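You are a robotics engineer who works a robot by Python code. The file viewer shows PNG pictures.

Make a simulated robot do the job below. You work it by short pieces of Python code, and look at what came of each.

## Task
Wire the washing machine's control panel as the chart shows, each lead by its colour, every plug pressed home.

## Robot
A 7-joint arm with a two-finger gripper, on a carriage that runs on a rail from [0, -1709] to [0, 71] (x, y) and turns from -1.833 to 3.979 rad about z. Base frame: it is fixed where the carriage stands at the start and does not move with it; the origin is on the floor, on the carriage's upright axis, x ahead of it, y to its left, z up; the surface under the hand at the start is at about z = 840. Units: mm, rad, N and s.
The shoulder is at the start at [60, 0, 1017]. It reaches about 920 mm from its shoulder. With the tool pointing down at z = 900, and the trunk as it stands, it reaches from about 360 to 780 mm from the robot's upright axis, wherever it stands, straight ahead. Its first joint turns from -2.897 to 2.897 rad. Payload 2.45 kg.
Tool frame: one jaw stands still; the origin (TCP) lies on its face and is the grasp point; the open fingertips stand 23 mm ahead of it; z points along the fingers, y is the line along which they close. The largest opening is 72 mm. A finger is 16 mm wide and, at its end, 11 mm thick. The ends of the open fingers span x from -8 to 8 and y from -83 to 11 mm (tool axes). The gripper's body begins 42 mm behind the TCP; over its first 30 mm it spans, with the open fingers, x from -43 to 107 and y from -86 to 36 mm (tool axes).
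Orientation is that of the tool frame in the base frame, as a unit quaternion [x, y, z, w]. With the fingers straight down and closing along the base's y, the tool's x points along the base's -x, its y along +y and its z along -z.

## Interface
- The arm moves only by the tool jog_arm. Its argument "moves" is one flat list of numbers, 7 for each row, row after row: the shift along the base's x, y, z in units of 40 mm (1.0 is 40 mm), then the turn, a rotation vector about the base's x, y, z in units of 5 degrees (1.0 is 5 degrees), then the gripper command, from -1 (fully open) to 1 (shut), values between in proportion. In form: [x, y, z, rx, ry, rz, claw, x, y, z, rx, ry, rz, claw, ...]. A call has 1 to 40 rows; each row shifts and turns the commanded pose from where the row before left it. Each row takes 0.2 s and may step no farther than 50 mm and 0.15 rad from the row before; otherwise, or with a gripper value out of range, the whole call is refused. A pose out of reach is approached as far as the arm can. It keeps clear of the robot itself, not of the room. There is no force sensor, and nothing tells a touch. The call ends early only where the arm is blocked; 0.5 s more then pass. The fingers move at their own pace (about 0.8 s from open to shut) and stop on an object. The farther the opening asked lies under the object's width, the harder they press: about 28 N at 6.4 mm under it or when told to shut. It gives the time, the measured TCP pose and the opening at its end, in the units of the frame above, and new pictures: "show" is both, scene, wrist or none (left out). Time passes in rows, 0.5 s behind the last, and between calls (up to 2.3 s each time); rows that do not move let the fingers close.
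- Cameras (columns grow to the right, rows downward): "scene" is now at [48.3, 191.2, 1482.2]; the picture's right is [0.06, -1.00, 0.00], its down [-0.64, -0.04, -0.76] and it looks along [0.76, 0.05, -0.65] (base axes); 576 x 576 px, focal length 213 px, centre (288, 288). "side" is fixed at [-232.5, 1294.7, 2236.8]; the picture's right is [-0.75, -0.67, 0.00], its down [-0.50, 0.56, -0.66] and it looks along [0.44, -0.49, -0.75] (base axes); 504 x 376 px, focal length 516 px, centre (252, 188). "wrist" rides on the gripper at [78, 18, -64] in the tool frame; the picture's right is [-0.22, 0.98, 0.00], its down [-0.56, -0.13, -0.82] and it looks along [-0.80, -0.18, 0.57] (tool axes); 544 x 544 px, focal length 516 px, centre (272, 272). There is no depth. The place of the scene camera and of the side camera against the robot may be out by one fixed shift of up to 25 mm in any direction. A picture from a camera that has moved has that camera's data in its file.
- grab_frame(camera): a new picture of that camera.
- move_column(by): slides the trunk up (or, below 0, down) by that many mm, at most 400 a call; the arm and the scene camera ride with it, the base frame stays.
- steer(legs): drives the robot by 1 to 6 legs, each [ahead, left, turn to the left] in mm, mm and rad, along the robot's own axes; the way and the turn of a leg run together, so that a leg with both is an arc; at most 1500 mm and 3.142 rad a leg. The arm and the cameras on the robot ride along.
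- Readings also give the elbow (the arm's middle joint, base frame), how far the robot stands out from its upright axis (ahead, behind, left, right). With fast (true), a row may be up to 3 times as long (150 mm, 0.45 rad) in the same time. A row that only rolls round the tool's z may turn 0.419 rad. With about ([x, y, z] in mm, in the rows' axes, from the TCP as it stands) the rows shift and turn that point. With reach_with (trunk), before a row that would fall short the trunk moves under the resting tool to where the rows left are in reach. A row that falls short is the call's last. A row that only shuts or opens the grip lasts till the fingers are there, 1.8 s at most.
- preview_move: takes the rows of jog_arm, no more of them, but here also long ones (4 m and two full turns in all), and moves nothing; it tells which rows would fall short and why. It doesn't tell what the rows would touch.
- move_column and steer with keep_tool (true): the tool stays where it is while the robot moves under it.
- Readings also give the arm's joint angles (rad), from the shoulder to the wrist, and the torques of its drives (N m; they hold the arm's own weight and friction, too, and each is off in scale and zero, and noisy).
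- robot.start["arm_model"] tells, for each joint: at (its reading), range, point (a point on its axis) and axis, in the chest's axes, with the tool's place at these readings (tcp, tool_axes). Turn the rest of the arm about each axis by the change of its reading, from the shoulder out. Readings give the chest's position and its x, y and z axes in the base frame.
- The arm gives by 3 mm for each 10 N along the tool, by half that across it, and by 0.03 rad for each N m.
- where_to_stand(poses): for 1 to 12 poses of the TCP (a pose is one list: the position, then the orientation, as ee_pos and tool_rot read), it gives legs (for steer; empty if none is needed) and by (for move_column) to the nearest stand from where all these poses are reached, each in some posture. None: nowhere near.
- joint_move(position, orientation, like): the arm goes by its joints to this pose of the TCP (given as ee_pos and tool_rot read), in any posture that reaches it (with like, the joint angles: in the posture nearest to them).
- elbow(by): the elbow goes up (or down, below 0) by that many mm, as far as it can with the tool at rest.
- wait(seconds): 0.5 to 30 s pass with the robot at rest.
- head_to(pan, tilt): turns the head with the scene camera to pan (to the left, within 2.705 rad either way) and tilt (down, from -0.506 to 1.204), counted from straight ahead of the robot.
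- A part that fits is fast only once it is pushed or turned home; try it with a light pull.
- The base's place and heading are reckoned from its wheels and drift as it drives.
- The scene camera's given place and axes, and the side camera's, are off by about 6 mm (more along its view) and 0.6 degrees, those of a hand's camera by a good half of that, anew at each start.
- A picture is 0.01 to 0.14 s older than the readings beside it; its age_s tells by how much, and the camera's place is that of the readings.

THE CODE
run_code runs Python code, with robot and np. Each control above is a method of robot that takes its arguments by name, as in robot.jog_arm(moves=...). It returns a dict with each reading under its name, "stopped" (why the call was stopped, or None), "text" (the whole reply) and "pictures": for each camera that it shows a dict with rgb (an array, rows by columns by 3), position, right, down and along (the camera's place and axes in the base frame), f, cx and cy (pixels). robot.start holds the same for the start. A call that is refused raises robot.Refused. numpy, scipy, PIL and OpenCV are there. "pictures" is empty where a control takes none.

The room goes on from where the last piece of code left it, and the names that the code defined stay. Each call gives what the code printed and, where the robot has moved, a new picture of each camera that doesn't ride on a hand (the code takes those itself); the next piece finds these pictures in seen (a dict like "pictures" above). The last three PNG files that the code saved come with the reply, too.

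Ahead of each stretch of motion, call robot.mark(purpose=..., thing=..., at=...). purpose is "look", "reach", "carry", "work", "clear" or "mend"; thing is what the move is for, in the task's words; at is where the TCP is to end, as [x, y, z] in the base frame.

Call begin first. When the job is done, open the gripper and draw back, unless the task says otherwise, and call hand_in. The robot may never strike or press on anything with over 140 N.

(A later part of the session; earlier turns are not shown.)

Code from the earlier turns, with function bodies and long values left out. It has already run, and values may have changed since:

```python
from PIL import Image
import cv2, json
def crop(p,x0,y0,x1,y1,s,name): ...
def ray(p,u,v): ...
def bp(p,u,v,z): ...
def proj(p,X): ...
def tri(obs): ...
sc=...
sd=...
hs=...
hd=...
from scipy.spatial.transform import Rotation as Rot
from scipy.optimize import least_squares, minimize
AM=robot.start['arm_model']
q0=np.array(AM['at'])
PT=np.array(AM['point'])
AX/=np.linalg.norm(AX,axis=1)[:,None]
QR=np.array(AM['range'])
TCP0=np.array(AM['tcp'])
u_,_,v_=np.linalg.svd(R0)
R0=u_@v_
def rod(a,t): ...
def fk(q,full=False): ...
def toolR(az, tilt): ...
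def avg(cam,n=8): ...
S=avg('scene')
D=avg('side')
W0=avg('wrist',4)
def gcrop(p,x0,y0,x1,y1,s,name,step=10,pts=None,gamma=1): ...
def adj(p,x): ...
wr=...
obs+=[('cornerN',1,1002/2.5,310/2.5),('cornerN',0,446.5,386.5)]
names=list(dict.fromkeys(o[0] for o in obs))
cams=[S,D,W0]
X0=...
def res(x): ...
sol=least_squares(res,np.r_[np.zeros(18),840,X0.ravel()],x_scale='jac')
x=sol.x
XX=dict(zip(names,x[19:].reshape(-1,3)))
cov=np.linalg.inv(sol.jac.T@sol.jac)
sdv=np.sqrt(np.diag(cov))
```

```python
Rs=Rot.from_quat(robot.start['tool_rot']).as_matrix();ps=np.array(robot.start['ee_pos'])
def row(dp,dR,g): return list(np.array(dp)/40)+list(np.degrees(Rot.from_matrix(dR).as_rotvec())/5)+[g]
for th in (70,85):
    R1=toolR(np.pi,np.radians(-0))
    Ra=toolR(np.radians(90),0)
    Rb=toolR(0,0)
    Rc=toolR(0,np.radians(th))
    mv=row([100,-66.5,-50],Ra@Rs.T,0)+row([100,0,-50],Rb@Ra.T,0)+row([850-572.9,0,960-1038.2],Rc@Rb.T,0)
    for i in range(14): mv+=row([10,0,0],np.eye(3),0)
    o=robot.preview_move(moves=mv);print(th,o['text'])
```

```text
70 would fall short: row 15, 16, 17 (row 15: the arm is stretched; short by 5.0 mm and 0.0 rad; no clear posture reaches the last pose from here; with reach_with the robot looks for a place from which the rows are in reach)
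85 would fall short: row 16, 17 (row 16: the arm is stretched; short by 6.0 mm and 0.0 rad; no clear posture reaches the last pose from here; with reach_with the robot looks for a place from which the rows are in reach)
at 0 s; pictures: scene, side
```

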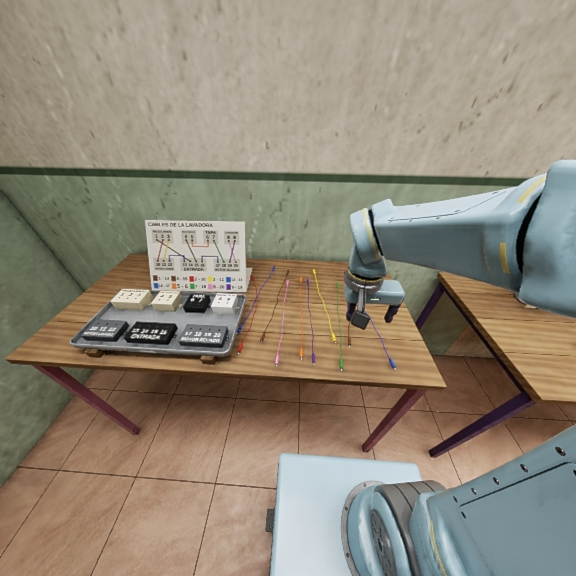

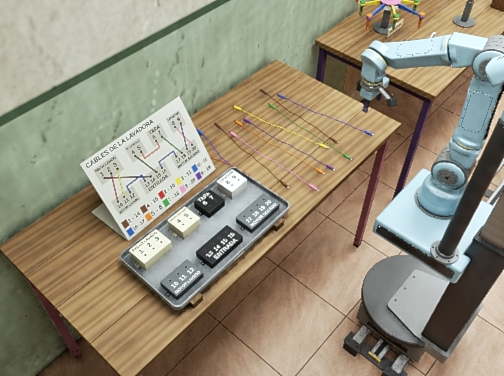

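```python
np.set_printoptions(precision=2)
def Rz(a): return rod(np.array([0,0,1.]),a)
rad=np.radians
def swivel(q):
    p,R,pts,axs=fk(q,True);s=pts[1];wv=pts[5]-s;n=wv/np.linalg.norm(wv)
    e=pts[3]-s;e=e-n*(e@n);up=np.array([0,0,1.])-n*n[2];up/=np.linalg.norm(up);rt=np.cross(n,up)
    return np.arctan2(e@rt,e@up)
def ik(p,R,seed,chest,head,sw=None):
    pc=Rz(-head)@(np.array(p)-chest);Rc=Rz(-head)@R
    def f(q):
        a,B=fk(q);r=list(a-pc)+list(200*Rot.from_matrix(B@Rc.T).as_rotvec())
        if sw is not None:r.append(20*(swivel(q)-sw))
        return np.r_[r,0.05*(q-seed)]
    s=least_squares(f,seed);return s.x,np.linalg.norm(s.fun[:6])
ZG=17
def pickR(tipaz,th):  # plug lies with its tip toward tipaz; th = angle tool z to plug axis
    return toolR(tipaz+np.pi,-(np.pi/2-th))
def tcp_for(G,R,zg=ZG,yg=-6): return np.array(G)-R@np.array([0,yg,zg])
CH=np.array([0,70,1017.]);HD=0.8
keys=[('rim',(535,410,880),toolR(0,0)),('pick brownL',(506,307,852),pickR(rad(185),rad(68))),('pick blueR',(433,-123,852),pickR(rad(205),rad(60))),('pick red',(456,376,852),pickR(rad(170),rad(65))),('pick green',(421,41,852),pickR(rad(180),rad(60))),
('ins1',(595,818,952),toolR(rad(35),rad(70))),('ins2',(595,786,952),toolR(rad(25),rad(68))),('ins4',(595,662,952),toolR(0,rad(60))),('ins10',(482,822,936),toolR(rad(20),rad(75))),('ins14',(482,646,936),toolR(0,rad(75))),('ins9',(595,404,952),toolR(0,rad(60))),('ins20',(482,402,936),toolR(0,rad(65))),
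('aisle',(535,480,888),pickR(rad(-90),rad(75))),('tableB',(700,220,852),pickR(rad(-45),rad(65))),('tableB2',(800,150,852),pickR(rad(-20),rad(60)))]
for sw in (20,45,70):
    print('swivel',sw)
    for n,G,R in keys:
        az=np.arctan2(G[1]-70,G[0])-HD
        q,e=ik(tcp_for(G,R),R,np.array([-az+.5,.9,.7,1.2,2.,-1.1,0]),CH,HD,rad(sw))
        print(n.ljust(12),q,round(e,1),'LIM' if ((q<QR[:,0])|(q>QR[:,1])).any() else '',round(fk(q,True)[2][3][2]+1017))
```

```text
swivel 20
rim          [ 0.56  0.84  0.48  1.56  2.94 -1.01  1.16] 0.0 LIM 1264
pick brownL  [ 0.73  0.9   0.45  1.57  3.26 -1.31  0.86] 0.0 LIM 1241
pick blueR   [ 1.51  0.85  0.47  1.78  2.76 -1.38  0.17] 0.0  1260
pick red     [ 0.64  0.88  0.46  1.66  3.38 -1.18  1.08] 0.0 LIM 1251
pick green   [ 1.32  0.8   0.5   1.92  3.07 -1.28  0.62] 0.0 LIM 1277
ins1         [-0.07  1.3   0.36  0.64  1.46 -0.53  1.75] 0.0  1091
ins2         [-0.07  1.24  0.37  0.77  1.52 -0.76  1.91] 0.0  1115
ins4         [ 0.02  1.07  0.4   1.1   1.82 -1.19  2.22] 0.0  1182
ins10        [-0.24  1.24  0.37  0.91  1.45 -1.14  2.33] 0.0  1117
ins14        [-0.08  1.    0.42  1.53  1.66 -1.61  2.87] 0.0  1207
ins9         [ 0.55  0.73  0.53  1.95  1.29 -1.1   2.7 ] 0.0  1296
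ins20        [ 0.42  0.7   0.56  2.27  1.38 -1.49  3.13] 0.0 LIM 1306
aisle        [ 0.3   1.    0.42  1.16  3.02 -1.52 -0.13] 0.0 LIM 1207
tableB       [ 0.75  1.01  0.42  1.31  2.42 -1.04 -1.15] 0.0  1203
tableB2      [ 0.86  1.13  0.39  1.05  2.41 -0.8  -1.9 ] 0.0  1159
swivel 45
rim          [ 0.82  1.02  0.97  1.56  2.57 -1.27  1.55] 0.0  1212
pick brownL  [ 0.99  1.08  0.93  1.57  2.92 -1.5   1.26] 0.0 LIM 1189
pick blueR   [ 1.79  1.05  0.96  1.78  2.62 -1.76  0.55] 0.0  1201
pick red     [ 0.91  1.06  0.94  1.66  2.98 -1.32  1.51] 0.0 LIM 1195
pick green   [ 1.62  1.01  0.98  1.92  2.84 -1.56  1.06] 0.0  1213
ins1         [ 0.03  1.37  0.81  0.64  1.19 -0.7   1.68] 0.0  1073
ins2         [ 0.06  1.32  0.82  0.77  1.26 -0.95  1.86] 0.0  1092
ins4         [ 0.2   1.19  0.87  1.1   1.59 -1.49  2.26] 0.0  1146
ins10        [-0.09  1.33  0.81  0.91  1.2  -1.35  2.27] 0.0  1088
ins14        [ 0.17  1.16  0.88  1.53  1.57 -2.    2.89] 0.0  1155
ins9         [ 0.85  0.96  1.03  1.95  1.35 -1.5   2.58] 0.0  1232
ins20        [ 0.75  0.96  1.05  2.27  1.51 -1.94  3.07] 0.0 LIM 1235
aisle        [ 0.5   1.13  0.89  1.16  2.73 -1.76  0.17] 0.0  1169
tableB       [ 0.96  1.15  0.88  1.31  2.14 -1.38 -0.92] 0.0  1159
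tableB2      [ 1.03  1.24  0.85  1.05  2.03 -1.06 -1.69] 0.0  1125
swivel 70
rim          [ 0.93  1.27  1.36  1.56  2.38 -1.65  1.86] 0.0  1130
pick brownL  [ 1.11  1.33  1.32  1.57  2.74 -1.82  1.63] 0.0  1106
pick blueR   [ 1.93  1.32  1.32  1.78  2.67 -2.27  0.97] 0.0  1108
pick red     [ 1.04  1.32  1.32  1.66  2.73 -1.61  1.9 ] 0.0  1108
pick green   [ 1.76  1.31  1.34  1.92  2.79 -1.96  1.5 ] 0.0  1114
ins1         [ 0.1   1.47  1.24  0.64  0.95 -0.83  1.56] 0.0  1045
ins2         [ 0.13  1.44  1.24  0.77  1.01 -1.11  1.76] 0.0  1056
ins4         [ 0.3   1.36  1.28  1.1   1.38 -1.76  2.23] 0.0  1089
ins10        [-0.    1.48  1.23  0.91  0.95 -1.52  2.15] 0.0  1043
ins14        [ 0.3   1.4   1.26  1.53  1.46 -2.36  2.86] 0.0  1075
ins9         [ 0.98  1.27  1.39  1.95  1.37 -1.89  2.49] 0.0  1132
ins20        [ 0.89  1.29  1.37  2.27  1.66 -2.44  3.08] 0.0 LIM 1124
aisle        [ 0.6   1.32  1.31  1.16  2.55 -2.09  0.45] 0.0  1109
tableB       [ 1.08  1.36  1.29  1.31  1.96 -1.75 -0.77] 0.0  1090
tableB2      [ 1.13  1.41  1.26  1.05  1.76 -1.35 -1.59] 0.0  1071
at 0 s; pictures: none, as the robot has not moved
```

```python
LOG=[];PICS=[]
def upd(o):
    global ST
    ST=o;LOG.append({k:v for k,v in o.items() if k not in('pictures','text')});return o
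def pose(o=None):
    o=o or ST;return np.array(o['ee_pos']),Rot.from_quat(o['tool_rot']).as_matrix()
def quat(R): return [float(v) for v in Rot.from_matrix(R).as_quat()]
def show(o=None):
    o=o or ST;print('t',o['t'],'pos',o['ee_pos'],'open',o['opening'],'q',o['joint angles'],'tq',o['joint torques'],'chest',o['chest position'],'stopped',o['stopped'])
robot.mark(purpose='reach',thing='control panel',at=[500,420,1080])
o=upd(robot.steer(legs=[[0,75,0],[0,0,0.8]]));print(o['text'])
```

```text
t: 3.0
ee_pos: [209.3, 383.6, 1137.4]
tool_rot: [-0.392, 0.92, 0.0, 0.0]
opening: 72.0
joint angles: [-0.131, -0.068, 0.075, 2.082, -0.368, 1.328, -0.169]
joint torques: [0.0, -9.05, 0.13, -8.0, -0.05, -0.13, -0.06]
elbow: [48.2, 122.4, 1426.8]
trunk travel left (down, up): [-500.0, 90.0]
robot x, y, heading: [-2.1, 68.7, 0.807]
stands out: [423.0, 1519.0, 235.0, 1463.0]
chest position: [0.3, 69.6, 1017.9]
chest axes: [[0.6916, 0.7223, 0.0001], [-0.7223, 0.6916, -0.0001], [-0.0001, 0.0, 1.0]]
head pan, tilt: [0.061, 0.702]
at 3 s; pictures: scene, side
```

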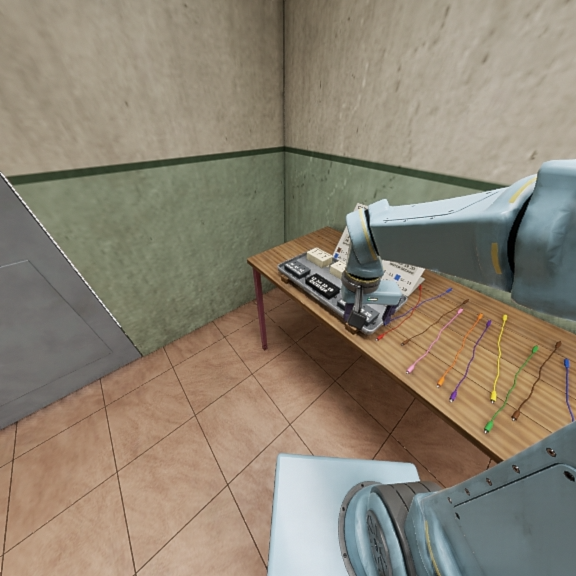

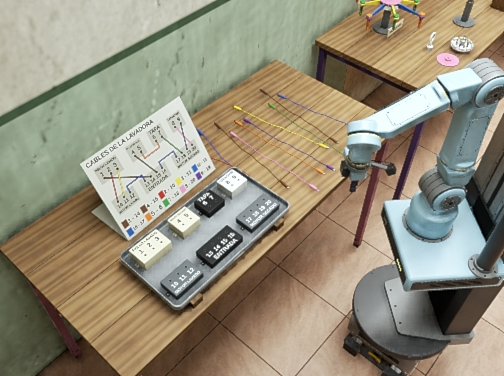

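```python
def snap(tag,n=3,save='c.png',s=2):
    p=avg('wrist',n);p['tcp'],p['R']=pose();p['tag']=tag;p['st']={k:v for k,v in ST.items() if k not in('pictures','text')};PICS.append(p)
    if save: gcrop(p,0,0,544,544,s,save,step=50)
    return p
W0['tcp'],W0['R']=pose(robot.start);W0['tag']='start';PICS.append(W0)
W1=snap('turned')
CH=np.array(ST['chest position']);HD=ST['robot x, y, heading'][2]
for p in (W0,W1):
    print(p['R'].T@(p['position']-p['tcp']),[list(np.round(p['R'].T@p[k],4)) for k in('right','down','along')])
pA=np.array([520,450,1070.]);RA=toolR(rad(25),rad(55))
qA,e=ik(pA,RA,np.array([.8,1,1,1.6,1.5,-1.2,2]),CH,HD,rad(55));print(qA,e)
qn=np.array(ST['joint angles'])
for t in np.linspace(0,1,9):
    a,B=fk(qn+(qA-qn)*t);print(Rz(HD)@a+CH,Rz(HD)@B[:,2])
```

```text
[ 79.5  18.3 -64.6] [[np.float64(-0.219), np.float64(0.9757), np.float64(-0.001)], [np.float64(-0.5605), np.float64(-0.1267), np.float64(-0.8185)], [np.float64(-0.7987), np.float64(-0.1787), np.float64(0.5746)]]
[ 78.44  17.28 -65.1 ] [[np.float64(-0.2175), np.float64(0.9761), np.float64(-0.0006)], [np.float64(-0.56), np.float64(-0.1253), np.float64(-0.819)], [np.float64(-0.7994), np.float64(-0.1778), np.float64(0.5738)]]
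[ 1.04  0.89  1.43  1.99  1.45 -1.22  1.99] 7.911322419217937e-06
[ 210.07  385.26 1139.33] [ 0.  0. -1.]
[ 223.11  451.57 1106.15] [-0.01  0.19 -0.98]
[ 241.74  510.07 1080.59] [-0.02  0.39 -0.92]
[ 270.6   555.88 1065.8 ] [ 0.03  0.58 -0.82]
[ 312.42  583.33 1061.  ] [ 0.14  0.71 -0.69]
[ 365.56  587.18 1062.4 ] [ 0.31  0.75 -0.58]
[ 423.61  564.74 1065.6 ] [ 0.5   0.69 -0.52]
[ 477.67  517.36 1068.03] [ 0.66  0.54 -0.52]
[ 520.  450. 1070.] [ 0.74  0.35 -0.57]
at 3 s; pictures: c.png
```

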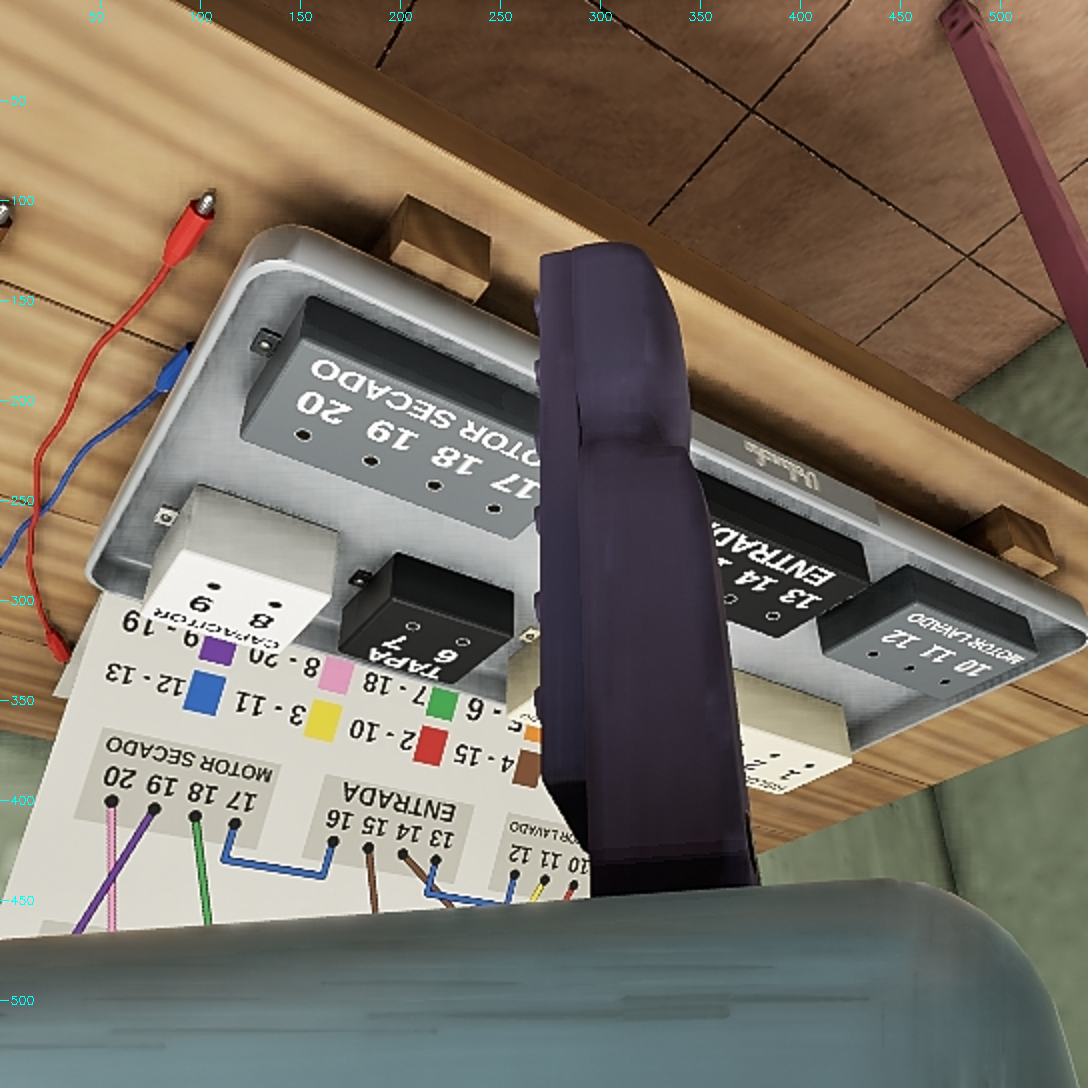

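```python
robot.mark(purpose='reach',thing='control panel',at=[520,450,1070])
o=upd(robot.joint_move(position=list(pA),orientation=quat(RA),like=[float(v) for v in qA]));show()
W2=snap('A')
```

```text
t 7.9 pos [519.2, 448.9, 1070.2] open 72.0 q [1.023, 0.82, 1.356, 1.99, 1.431, -1.121, 2.005] tq [0.11, -19.44, 7.26, -5.68, -0.77, -0.3, 0.21] chest [0.4, 69.6, 1018.4] stopped None
at 8 s; pictures: scene, side, c.png
```

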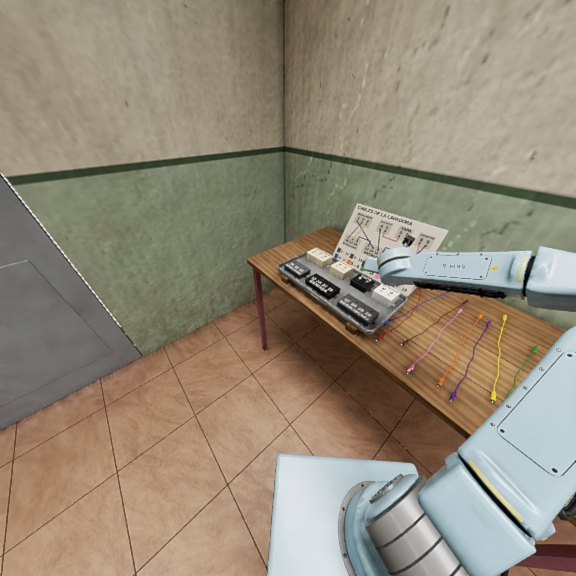

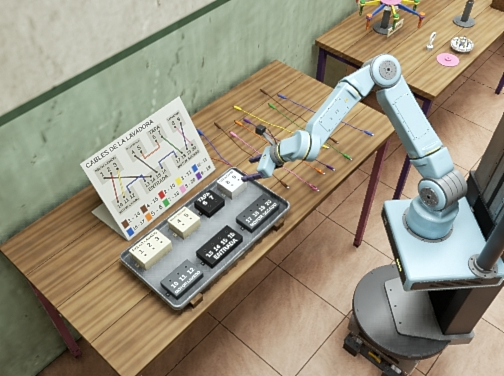

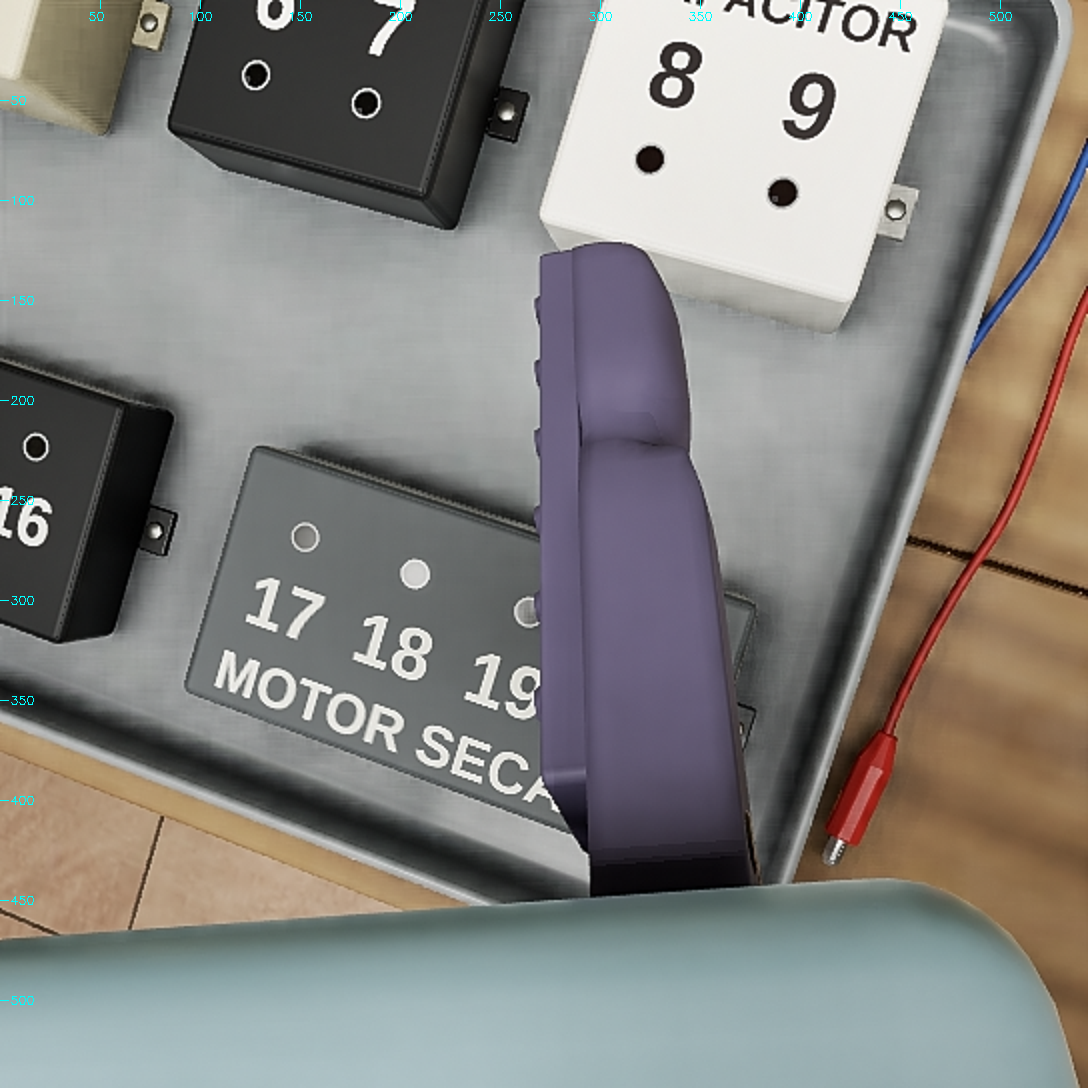

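```python
o1={20:(303,434),19:(371,461),18:(434,485),17:(494,508),9:(213,586),8:(275,604),7:(412,625),6:(463,642),14:(730,598),13:(773,616),12:(873,654),11:(910,668),10:(945,682),1:(808,766),2:(774,755),'s9':(166,516),'s7':(359,578),'redtip':(209,191),'redback':(168,264)}
o2={6:(255,75),7:(366,103),8:(650,159),9:(782,192),16:(35,447),17:(305,537),18:(415,574),19:(528,611),'s9':(896,209),'s7':(506,113),'redtip':(830,862),'redback':(886,736)}
for k in o1:
    if k in o2: print(k,tri([(W1,o1[k][0]/2,o1[k][1]/2),(W2,o2[k][0]/2,o2[k][1]/2)]))
for k in (20,14,13,12,11,10): print(k,bp(W1,o1[k][0]/2,o1[k][1]/2,908))
for k in (1,2): print(k,bp(W1,o1[k][0]/2,o1[k][1]/2,923))
# rim top line (right side)
for z in (880,885,890,895,900):
    print(z,bp(W1,170/2,415/2,z),bp(W1,110/2,525/2,z),bp(W2,900/2,535/2,z),bp(W2,1000/2,230/2,z))
for nm,(u,v) in {'batten top corners':(388,248),'b2':(475,302),'b bottom':(408,196),'b bottom2':(490,240)}.items(): print(nm,bp(W1,u/2,v/2,865 if 'bottom' not in nm else 843))
print('edge',bp(W1,400/2,135/2,843),bp(W1,800/2,345/2,843))
```

```text
19 (array([484.34, 473.85, 905.47]), [array([1. , 0.4]), array([1.8, 0.2])])
18 (array([484.01, 505.97, 905.6 ]), [array([1. , 0.5]), array([2.1, 0.2])])
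17 (array([483.91, 538.55, 905.64]), [array([1.1, 0.7]), array([2.3, 0.3])])
9 (array([600.39, 443.73, 920.64]), [array([0.9, 0.2]), array([1.9, 0.1])])
8 (array([600.2 , 476.47, 920.34]), [array([0.8, 0.2]), array([1.8, 0.2])])
7 (array([599.69, 555.75, 908.09]), [array([1.3, 0.8]), array([3.2, 0.6])])
6 (array([599.01, 588.19, 909.25]), [array([1.1, 0.8]), array([3.1, 0.8])])
s9 (array([617.28, 415.63, 877.58]), [array([0.4, 0.1]), array([0.9, 0. ])])
s7 (array([616.38, 527.93, 877.45]), [array([1.4, 0.6]), array([3.1, 0.4])])
redtip (array([433.2 , 370.85, 846.54]), [array([0.9, 0.2]), array([1.3, 0.2])])
redback (array([476.  , 368.03, 850.  ]), [array([0.8, 0.1]), array([1.2, 0.2])])
20 [481.09 439.31 908.  ]
14 [479.43 682.97 908.  ]
13 [480.38 715.42 908.  ]
12 [479.57 794.7  908.  ]
11 [479.19 826.53 908.  ]
10 [479.48 858.86 908.  ]
1 [594.8 855.4 923. ]
2 [594.1 823.1 923. ]
880 [534.77 392.44 880.  ] [638.33 392.35 880.  ] [532.99 387.98 880.  ] [617.76 388.84 880.  ]
885 [528.69 391.61 885.  ] [630.64 391.52 885.  ] [532.76 388.72 885.  ] [616.08 389.57 885.  ]
890 [522.61 390.79 890.  ] [622.96 390.7  890.  ] [532.54 389.46 890.  ] [614.41 390.3  890.  ]
895 [516.52 389.96 895.  ] [615.27 389.87 895.  ] [532.31 390.21 895.  ] [612.73 391.03 895.  ]
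900 [510.44 389.13 900.  ] [607.58 389.04 900.  ] [532.08 390.95 900.  ] [611.05 391.75 900.  ]
batten top corners [404.8  437.77 865.  ]
b2 [409.97 481.54 865.  ]
b bottom [393.62 439.17 843.  ]
b bottom2 [394.   478.61 843.  ]
edge [370.5 423.7 843. ] [364.96 633.29 843.  ]
at 8 s; pictures: none, as the robot has not moved
```

```python
from scipy.spatial.transform import Slerp
CMD={'p':pA.copy(),'R':RA.copy(),'o':72.}
def g_of(op): return float(np.clip(1-op/36,-1,1))
def plan(wps,v=40,wmax=0.13,blend=25,ease=True):
    # wps: (p,R,opening[,speed mm/row]); returns list of (p,R,opening)
    pts=[(CMD['p'],CMD['R'],CMD['o'],v)]
    for w_ in wps: pts.append((np.array(w_[0],float),w_[1] if w_[1] is not None else pts[-1][1],w_[2] if w_[2] is not None else pts[-1][2],w_[3] if len(w_)>3 else v))
    T=[0]
    for a,b in zip(pts,pts[1:]):
        T.append(T[-1]+max(np.linalg.norm(b[0]-a[0])/b[3],Rot.from_matrix(b[1]@a[1].T).magnitude()/wmax,1e-3))
    T=np.array(T);sl=Slerp(T,Rot.from_matrix([p[1] for p in pts]));PP=np.array([p[0] for p in pts])
    tot=T[-1];n=max(1,int(np.ceil(tot+(1 if ease and tot>2 else 0)-1e-6)))
    wgt=np.ones(n)
    if ease and tot>2: wgt[0]=wgt[-1]=.5
    ts=np.minimum(np.cumsum(wgt)/wgt.sum()*tot,tot);out=[]
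    for t in ts:
        i=min(np.searchsorted(T,t-1e-9),len(T)-1);i=max(i,1)
        out.append((np.array([np.interp(t,T,PP[:,k]) for k in range(3)]),sl(t).as_matrix(),pts[i][2]))
    return out
def rows_of(seq,p=None,R=None):
    p=CMD['p'] if p is None else p;R=CMD['R'] if R is None else R;mv=[]
    for a,B,op in seq: mv+=row(a-p,B@R.T,g_of(op));p,R=a,B
    return [float(x) for x in mv]
def run(seq,check=True):
    for i in range(0,len(seq),40):
        s=seq[i:i+40];mv=rows_of(s)
        if check:
            pv=robot.preview_move(moves=mv)['text']
            if 'would fall short' in pv: print('PREVIEW',pv);raise RuntimeError('short')
        o=upd(robot.jog_arm(moves=mv));CMD.update(p=s[-1][0],R=s[-1][1],o=s[-1][2])
        p,R=pose();e=p-CMD['p'];er=np.degrees(Rot.from_matrix(R@CMD['R'].T).as_rotvec())
        LOG[-1]['cmd']=dict(CMD)
        print('t',o['t'],'pos',o['ee_pos'],'err',e,er,'open',o['opening'],'q',np.array(o['joint angles']),'sw',round(np.degrees(swivel(np.array(o['joint angles'])))),'chestz',o['chest position'][2],'STOPPED '+str(o['stopped']) if o['stopped'] else '')
        if o['stopped']: print(o['text']);raise RuntimeError('stopped')
    return o
def go(wps,**k): return run(plan(wps,**k))
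def grip(op,n=1): return run([(CMD['p'],CMD['R'],op)]*n,check=False)
RV=toolR(0,0)
robot.mark(purpose='reach',thing='control panel',at=[535,420,904])
go([([535,424,960],RV,24),([535,420,904],RV,24,20)])
W3=snap('rim')
print(ST['joint torques'])
```

```text
t 10.6 pos [535.0, 420.5, 903.4] err [ 0.   0.5 -0.6] [ 0.    0.   -0.11] open 24.1 q [ 0.84  1.11  1.13  1.52  2.5  -1.43  1.69] sw 55 chestz 1018.0 
[-0.89, -25.49, 7.69, -4.08, -0.01, 0.2, -0.04]
at 11 s; pictures: scene, side, c.png
```

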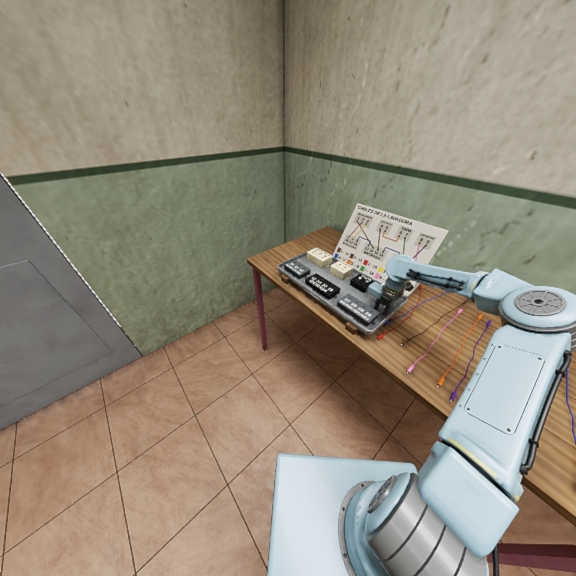

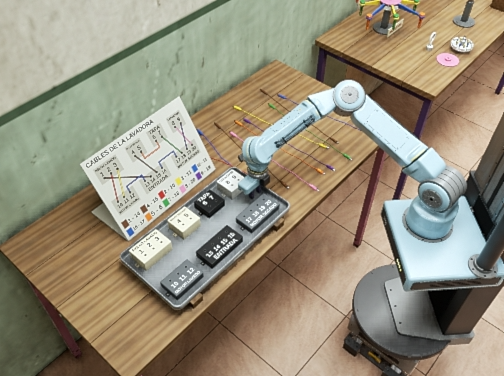

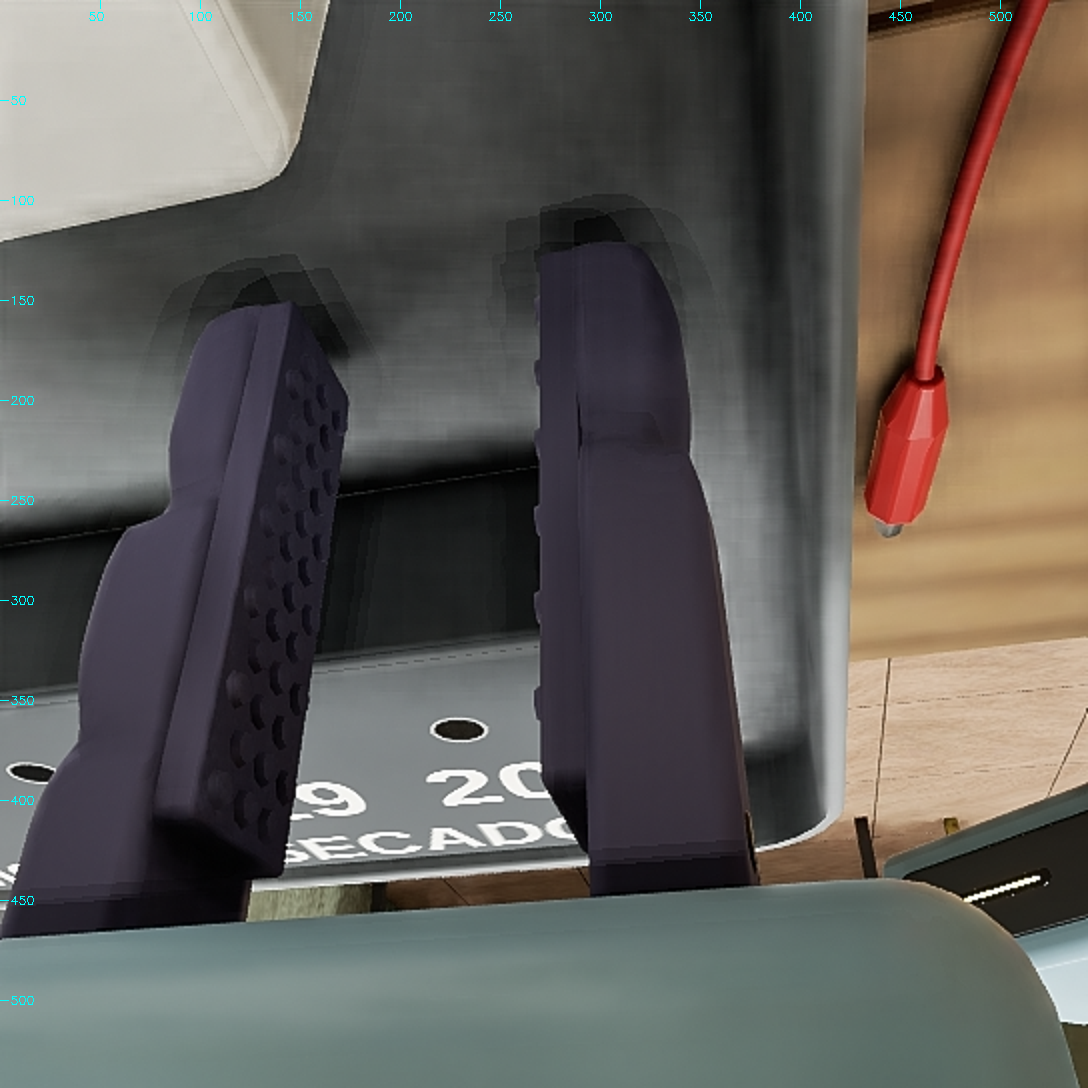

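```python
def jac(q):
    p,R,pts,axs=fk(q,True);return np.vstack([np.cross(axs,p-pts).T/1000,axs.T])
def force(o,ref):
    q=np.array(o['joint angles']);J=jac(q)[:3];d=np.array(o['joint torques'])-np.array(ref['joint torques'])
    return Rz(HD)@np.linalg.lstsq(J.T,d,rcond=None)[0]
ref=ST;Dbefore=avg('side',4)
robot.mark(purpose='work',thing='control panel',at=[535,399,904])
go([([535,399,904],RV,24,6)])
print(ST['joint torques'],force(ST,ref))
W4=snap('rim2')
for W in (W3,W4): print(bp(W,460/2,730/2,905.5))
```

```text
t 11.8 pos [534.3, 405.4, 903.4] err [-0.7  6.4 -0.6] [ 0.46  0.11 -0.11] open 24.1 q [ 0.89  1.1   1.14  1.55  2.49 -1.41  1.67] sw 55 chestz 1017.1 
[6.33, -25.4, 4.27, -3.23, -0.22, -2.11, -0.07] [ -2.73 -15.16   1.26]
[481.89 444.21 905.5 ]
[482.66 429.95 905.5 ]
at 12 s; pictures: scene, side, c.png
```

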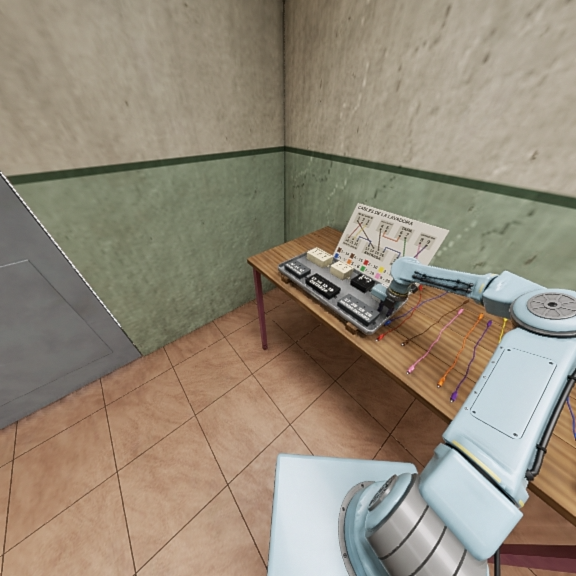

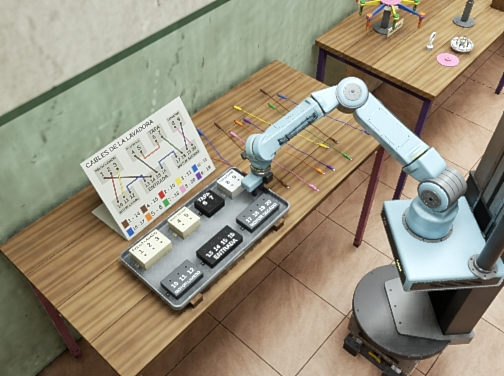

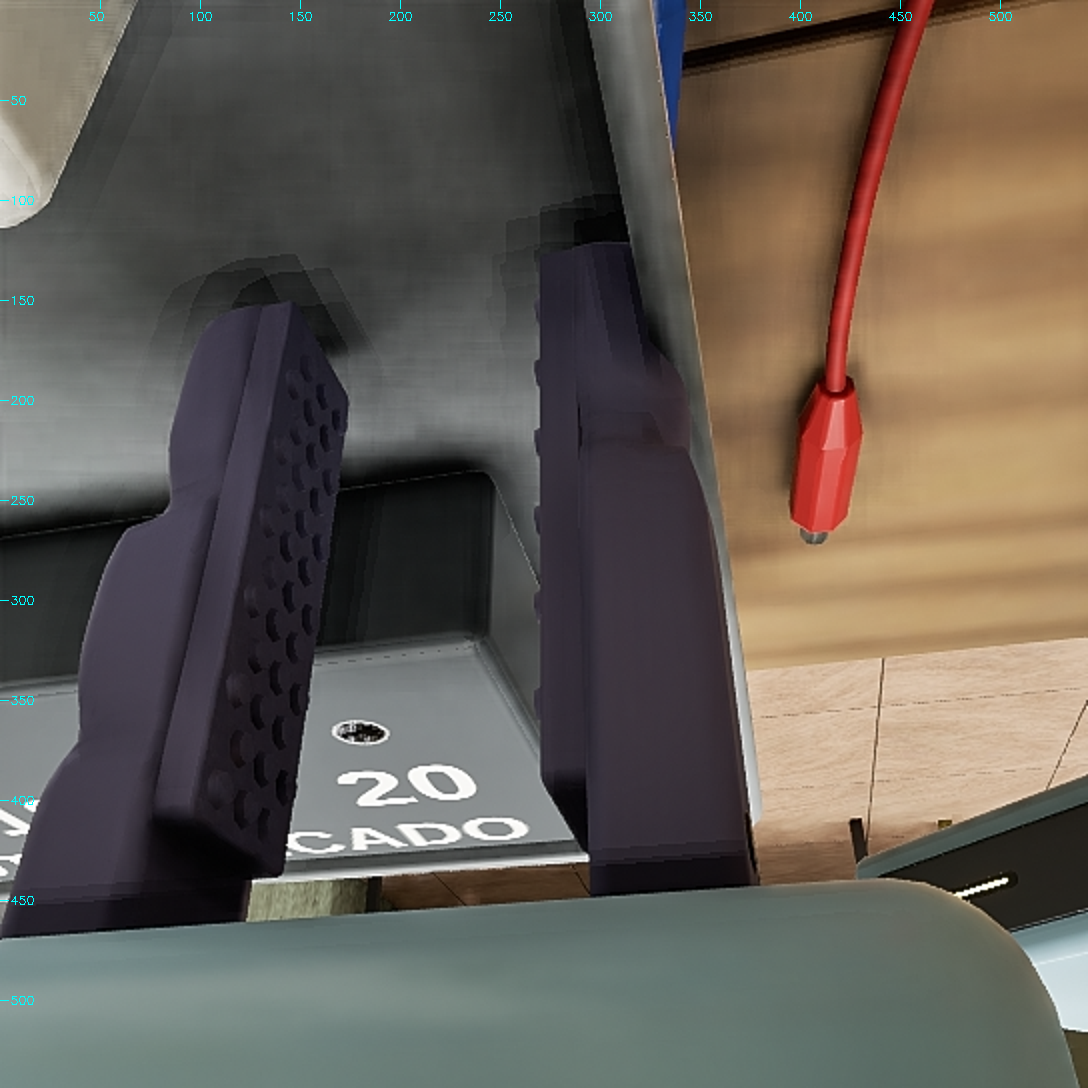

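```python
print(bp(W4,360/2,733/2,905.5))
robot.mark(purpose='work',thing='control panel',at=[535,392,904])
go([([535,392,904],RV,24,4)])
print(ST['joint torques'],force(ST,ref))
W5=snap('rim3')
```

```text
[484.59 444.34 905.5 ]
t 12.4 pos [534.3, 405.3, 903.5] err [-0.7 13.3 -0.5] [ 0.92  0.11 -0.11] open 24.1 q [ 0.89  1.1   1.14  1.56  2.48 -1.39  1.67] sw 55 chestz 1017.3 
[13.5, -26.25, -0.5, -0.04, -0.07, -5.32, -0.18] [-12.35 -35.82   4.55]
at 12 s; pictures: scene, side, c.png
```

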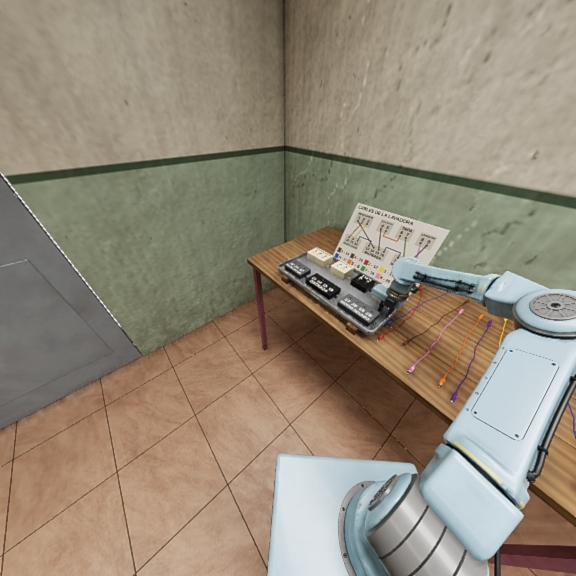

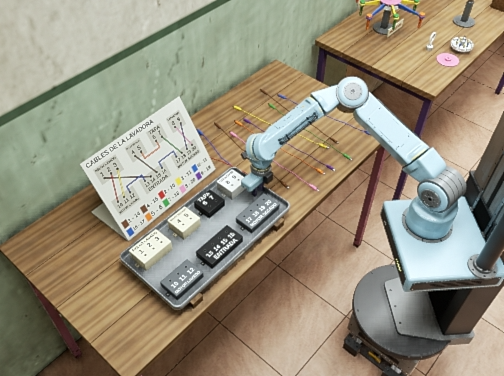

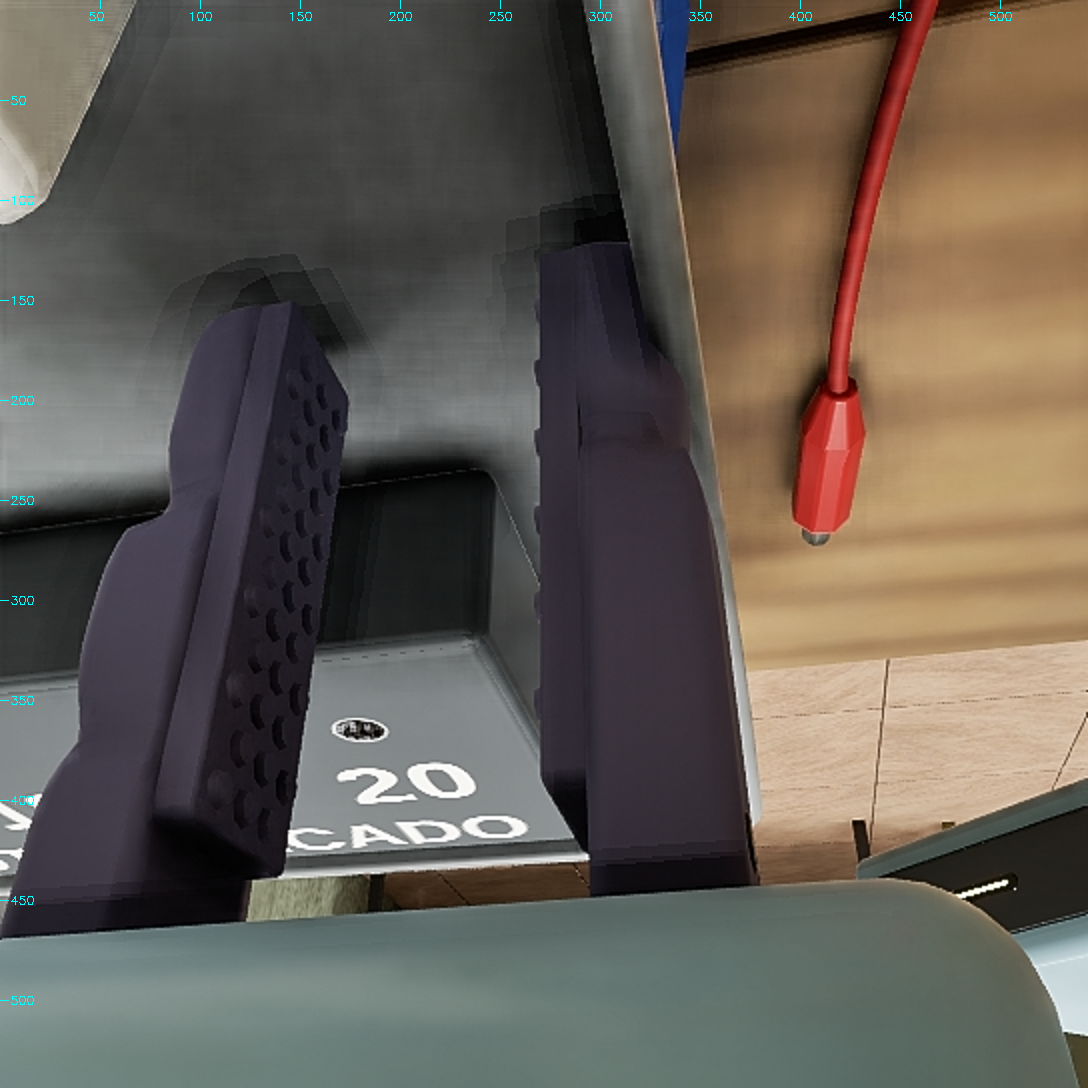

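```python
from scipy.ndimage import map_coordinates, gaussian_filter
def camT(p): return np.stack([p['right'],p['down'],p['along']],1)
def orth(M): u,_,v=np.linalg.svd(M);return u@v
cs=np.array([p['R'].T@(p['position']-p['tcp']) for p in PICS]);print(cs)
CR0=orth(np.mean([p['R'].T@camT(p) for p in PICS],0));C0=cs.mean(0)
print([np.degrees(Rot.from_matrix(p['R'].T@camT(p)@CR0.T).as_rotvec()) for p in PICS])
for p in PICS[1:]:
    st=p['st'];a,B=fk(np.array(st['joint angles']));A=np.array(st['chest axes']).T
    print(p['tag'],A@a+st['chest position']-p['tcp'],np.degrees(Rot.from_matrix(orth(A@B)@p['R'].T).as_rotvec()))
def rect(p,c,z,half=8,res=0.1):
    g=np.arange(-half,half+1e-6,res);X,Y=np.meshgrid(g,g)
    uv=proj(p,np.stack([c[0]-Y,c[1]-X,np.full_like(X,z)],-1))
    return np.stack([map_coordinates(p['rgb'][...,k].astype(float),[uv[...,1]-.5,uv[...,0]-.5],order=3,mode='nearest') for k in range(3)],-1)
def hole(p,u,v,z,search=2.0):
    # centre of a socket's ring by radial symmetry; returns the pixel and a score
    c=bp(p,u,v,z);g=gaussian_filter(p['rgb'].astype(float).mean(2),.5)
    an=np.linspace(0,2*np.pi,48,endpoint=False);rs=np.arange(3.0,5.01,.2)
    def prof(d):
        X=np.stack([c[0]+d[0]+np.outer(rs,np.cos(an)),c[1]+d[1]+np.outer(rs,np.sin(an)),np.full((len(rs),48),z)],-1)
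        uv=proj(p,X);return map_coordinates(g,[uv[...,1]-.5,uv[...,0]-.5],order=1,mode='nearest')
    def sc_(d):
        I=prof(d);m=I.mean(1);return -np.sum(np.diff(m)**2)
    gs=np.arange(-search,search+.01,.25);best=min(((sc_((a,b)),a,b) for a in gs for b in gs))
    r=minimize(sc_,best[1:],method='Nelder-Mead',options=dict(xatol=.01,fatol=.1,initial_simplex=np.array(best[1:])+np.array([[0,0],[.2,0],[0,.2]])))
    return proj(p,c+[r.x[0],r.x[1],0]),-r.fun,prof(r.x).mean(1)
ZS={k:(920.5 if k in(1,2,3,4,5,8,9) else 908.5 if k in(6,7) else 905.5) for k in range(1,21)}
HO=[];tiles=[]
for p,ob in ((W1,o1),(W2,o2),(W3,{20:(460,730)}),(W4,{20:(360,733)})):
    for k,(u,v) in ob.items():
        if isinstance(k,int):
            uv,s,pr=hole(p,u/2,v/2,ZS[k],1.0);HO.append((p,k,uv));print(p['tag'],k,uv,uv-[u/2,v/2],round(s))
            t=np.clip(rect(p,bp(p,*uv,ZS[k]),ZS[k]),0,255).astype(np.uint8);cv2.circle(t,(80,80),38,(255,0,0),1);tiles.append(t)
while len(tiles)%7: tiles.append(tiles[0]*0)
Image.fromarray(np.vstack([np.hstack(tiles[i:i+7]) for i in range(0,len(tiles),7)])).save('a.png')
```

```text
[[ 79.5   18.3  -64.6 ]
 [ 78.44  17.28 -65.1 ]
 [ 79.58  16.29 -63.97]
 [ 77.54  17.84 -64.8 ]
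 [ 78.4   16.53 -64.59]
 [ 78.2   16.   -65.62]]
[array([-0.09,  0.07,  0.12]), array([-0.05,  0.02,  0.04]), array([ 0.13, -0.07, -0.02]), array([-0.  , -0.13,  0.04]), array([-0.03,  0.02, -0.08]), array([ 0.03,  0.09, -0.11])]
turned [0.73 1.69 1.96] [ 0.06 -0.08  0.07]
A [1.23 1.49 0.52] [-0.11 -0.02  0.13]
rim [-0.47  1.06 -0.28] [0.08 0.1  0.11]
rim2 [ 0.93 -0.01  0.22] [-0.03 -0.08  0.1 ]
rim3 [ 1.31 -0.05 -0.02] [-0.02 -0.18  0.1 ]
turned 20 [151.68 217.53] [0.18 0.53] 779
turned 19 [185.52 230.68] [0.02 0.18] 712
turned 18 [217.38 242.89] [0.38 0.39] 742
turned 17 [247.06 254.38] [0.06 0.38] 580
turned 9 [107.01 293.21] [0.51 0.21] 1461
turned 8 [137.63 302.49] [0.13 0.49] 1548
turned 7 [206.48 313.13] [0.48 0.63] 595
turned 6 [231.47 321.03] [-0.03  0.03] 610
turned 14 [364.91 299.57] [-0.09  0.57] 200
turned 13 [386.51 308.  ] [0.01 0.  ] 720
turned 12 [436.52 327.04] [0.02 0.04] 246
turned 11 [454.4  334.13] [-0.6   0.13] 180
turned 10 [472.71 341.03] [0.21 0.03] 176
turned 1 [404.81 382.96] [ 0.81 -0.04] 708
turned 2 [387.42 377.87] [0.42 0.37] 637
A 6 [128.02  37.63] [0.52 0.13] 8950
A 7 [183.08  51.71] [0.08 0.21] 9614
A 8 [325.05  79.71] [0.05 0.21] 6679
A 9 [391.35  96.51] [0.35 0.51] 6286
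A 16 [ 17.98 223.53] [0.48 0.03] 7210
A 17 [152.58 268.66] [0.08 0.16] 2444
A 18 [207.62 287.04] [0.12 0.04] 2515
A 19 [264.56 306.17] [0.56 0.67] 1269
rim 20 [229.66 365.12] [-0.34  0.12] 8096
rim2 20 [180.35 366.43] [ 0.35 -0.07] 4577
at 12 s; pictures: a.png
```

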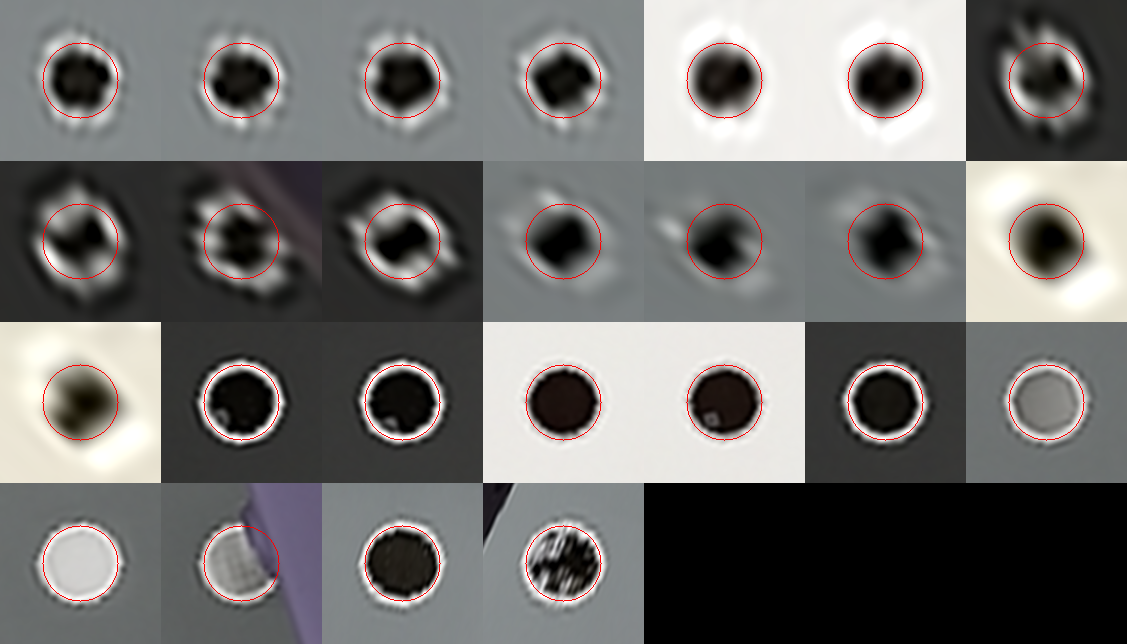

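```python
BLK=[[1,2,3],[4,5],[6,7],[8,9],[10,11,12],[13,14,15,16],[17,18,19,20]]
def best_pose(p):
    R=orth(p['R']+camT(p)@CR0.T)
    t1=p['tcp'];t2=p['position']-R@C0
    return (t1+t2)/2,R
def sockets(y):
    # y: yaw,xb,xf,pitch,zb,z67,zf, 7 block starts
    out={}
    for b,ks in enumerate(BLK):
        for i,k in enumerate(ks):
            l=np.array([(y[1] if b<4 else y[2])-540,y[7+b]-i*y[3]-650,0]);X=Rz(y[0])@l+[540,650,0]
            X[2]=y[6] if b>=4 else y[5] if b==2 else y[4];out[k]=X
    return out
def wcam(p,h,d=np.zeros(6)):
    t,R=best_pose(p);R=Rot.from_rotvec(d[3:]).as_matrix()@R;t=t+d[:3]
    M=R@Rot.from_rotvec(h[3:]).as_matrix()@CR0;o=dict(p);o.update(position=t+R@(C0+h[:3]),right=M[:,0],down=M[:,1],along=M[:,2],bt=t,bR=R);return o
def tcam(h):
    M=Rot.from_rotvec(h[3:]).as_matrix()@CR0;return dict(position=C0+h[:3],right=M[:,0],down=M[:,1],along=M[:,2],f=516.3,cx=272.,cy=272.)
HO=[h for h in HO if not(h[0] is W2 and h[1]==19)]
PO=[(W1,'redtip',np.array(o1['redtip'])/2),(W2,'redtip',np.array(o2['redtip'])/2),(W1,'s9',np.array(o1['s9'])/2),(W2,'s9',np.array(o2['s9'])/2),(W1,'s7',np.array(o1['s7'])/2),(W2,'s7',np.array(o2['s7'])/2)]
def bundle(verbose=True):
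    global HE,PAN,SOCK,DP,BAX
    pics=[];[pics.append(h[0]) for h in HO+PO if not any(h[0] is q for q in pics)]
    idx=lambda p:[i for i,q in enumerate(pics) if q is p][0]
    pn=list(dict.fromkeys(h[1] for h in PO));PX=[tri([(p,*uv) for p,k,uv in PO if k==n])[0] for n in pn]
    HI=[idx(h[0]) for h in HO];PI=[idx(h[0]) for h in PO];n=len(pics)
    def res(x):
        h=x[:6];y=x[6:20];sk=sockets(y);r=[];C=[wcam(p,h,x[32+6*i:38+6*i]) for i,p in enumerate(pics)];X=x[32+6*n:].reshape(-1,3)
        for i,(p,k,uv) in zip(HI,HO): r+=list((proj(C[i],sk[k])-uv)/.3)
        for i,(p,k,uv) in zip(PI,PO): r+=list((proj(C[i],X[pn.index(k)])-uv)/1.)
        for c,dd,off,s,xs in((S,hs,(60,205),6,x[20:26]),(D,hd,(70,85),5,x[26:32])):
            cc=adj(c,xs)
            for k,(u,v) in dd.items(): r+=list((proj(cc,sk[k])-[off[0]+u/s,off[1]+v/s])/.3)
            r+=list(xs[:3]/12)+list(xs[3:]/.008)
        for i in range(n): r+=list(x[32+6*i:35+6*i]/.4)+list(x[35+6*i:38+6*i]/.0012)
        r+=list(h[:3]/2.5)+list(h[3:]/.005)+[(y[3]-32)/.3]
        tc=tcam(h);ww=x[-1]*0
        mid=(proj(tc,[8,2.2,23])+proj(tc,[8,-26.3,23]))/2-np.array([207.6,139.3]);r+=list(mid/[2.5,6])
        return np.array(r)
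    x0=np.r_[HE,PAN,np.zeros(12+6*n),np.ravel(PX)]
    s=least_squares(res,x0,x_scale='jac',loss='soft_l1',f_scale=2);x=s.x;BAX=x
    sd_=np.sqrt(np.diag(np.linalg.pinv(s.jac.T@s.jac)))
    HE=x[:6];PAN=x[6:20];SOCK=sockets(PAN);DP={id(p):x[32+6*i:38+6*i] for i,p in enumerate(pics)}
    if verbose:
        print('cost',round(s.cost,1),len(s.fun),'cam',C0+HE[:3],'+-',sd_[:3],np.degrees(HE[3:]),'+-',np.degrees(sd_[3:6]))
        print('panel',np.degrees(PAN[0]),PAN[1:],'+-',sd_[7:20]);print(dict(zip(pn,x[32+6*n:].reshape(-1,3))))
HE=np.zeros(6);PAN=np.array([0,598,483,32,920.5,908.5,905.5,858,700,588,476,862,718,538.])
bundle()
SH=np.array([0.2,69.6,0])+60*np.array([np.cos(HD),np.sin(HD),0])
for k in SOCK: print(k,SOCK[k],round(np.linalg.norm((SOCK[k]-SH)[:2]),1),round(np.degrees(np.arctan2(*(SOCK[k]-SH)[1::-1])),1))
print(np.mean([l['chest position'] for l in LOG],0))
```

```text
cost 14.8 177 cam [ 74.49  16.36 -59.43] +- [1.08 0.67 1.17] [-0.1  -0.15  0.07] +- [0.11 0.09 0.13]
panel 0.05302866962996599 [598.88 485.39  32.06 919.6  907.2  903.43 859.12 702.93 587.2  476.73 863.71 719.4  538.91] +- [0.8  0.65 0.11 0.95 1.01 0.87 1.41 1.07 0.64 0.49 1.33 0.88 0.49]
{'redtip': array([434.91, 373.3 , 844.37]), 's9': array([615.96, 416.95, 876.77]), 's7': array([615.41, 528.  , 876.53])}
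1 [598.69 859.18 919.6 ] 931.2 53.3
2 [598.72 827.11 919.6 ] 905.7 52.0
3 [598.75 795.05 919.6 ] 880.7 50.8
4 [598.83 702.99 919.6 ] 811.5 46.6
5 [598.86 670.92 919.6 ] 788.5 45.0
6 [598.94 587.25 907.2 ] 731.8 40.4
7 [598.97 555.19 907.2 ] 711.4 38.4
8 [599.04 476.79 919.6 ] 665.6 33.1
9 [599.07 444.72 919.6 ] 648.7 30.8
10 [485.19 863.66 903.43] 871.9 59.4
11 [485.22 831.59 903.43] 844.5 58.3
12 [485.25 799.53 903.43] 817.4 57.1
13 [485.32 719.35 903.43] 751.4 53.8
14 [485.35 687.29 903.43] 725.7 52.3
15 [485.38 655.22 903.43] 700.7 50.7
16 [485.41 623.16 903.43] 676.2 49.0
17 [485.49 538.86 903.43] 615.1 43.8
18 [485.52 506.79 903.43] 593.4 41.6
19 [485.55 474.73 903.43] 572.6 39.2
20 [485.58 442.67 903.43] 552.9 36.6
[   0.6    69.78 1017.74]
at 12 s; pictures: none, as the robot has not moved
```

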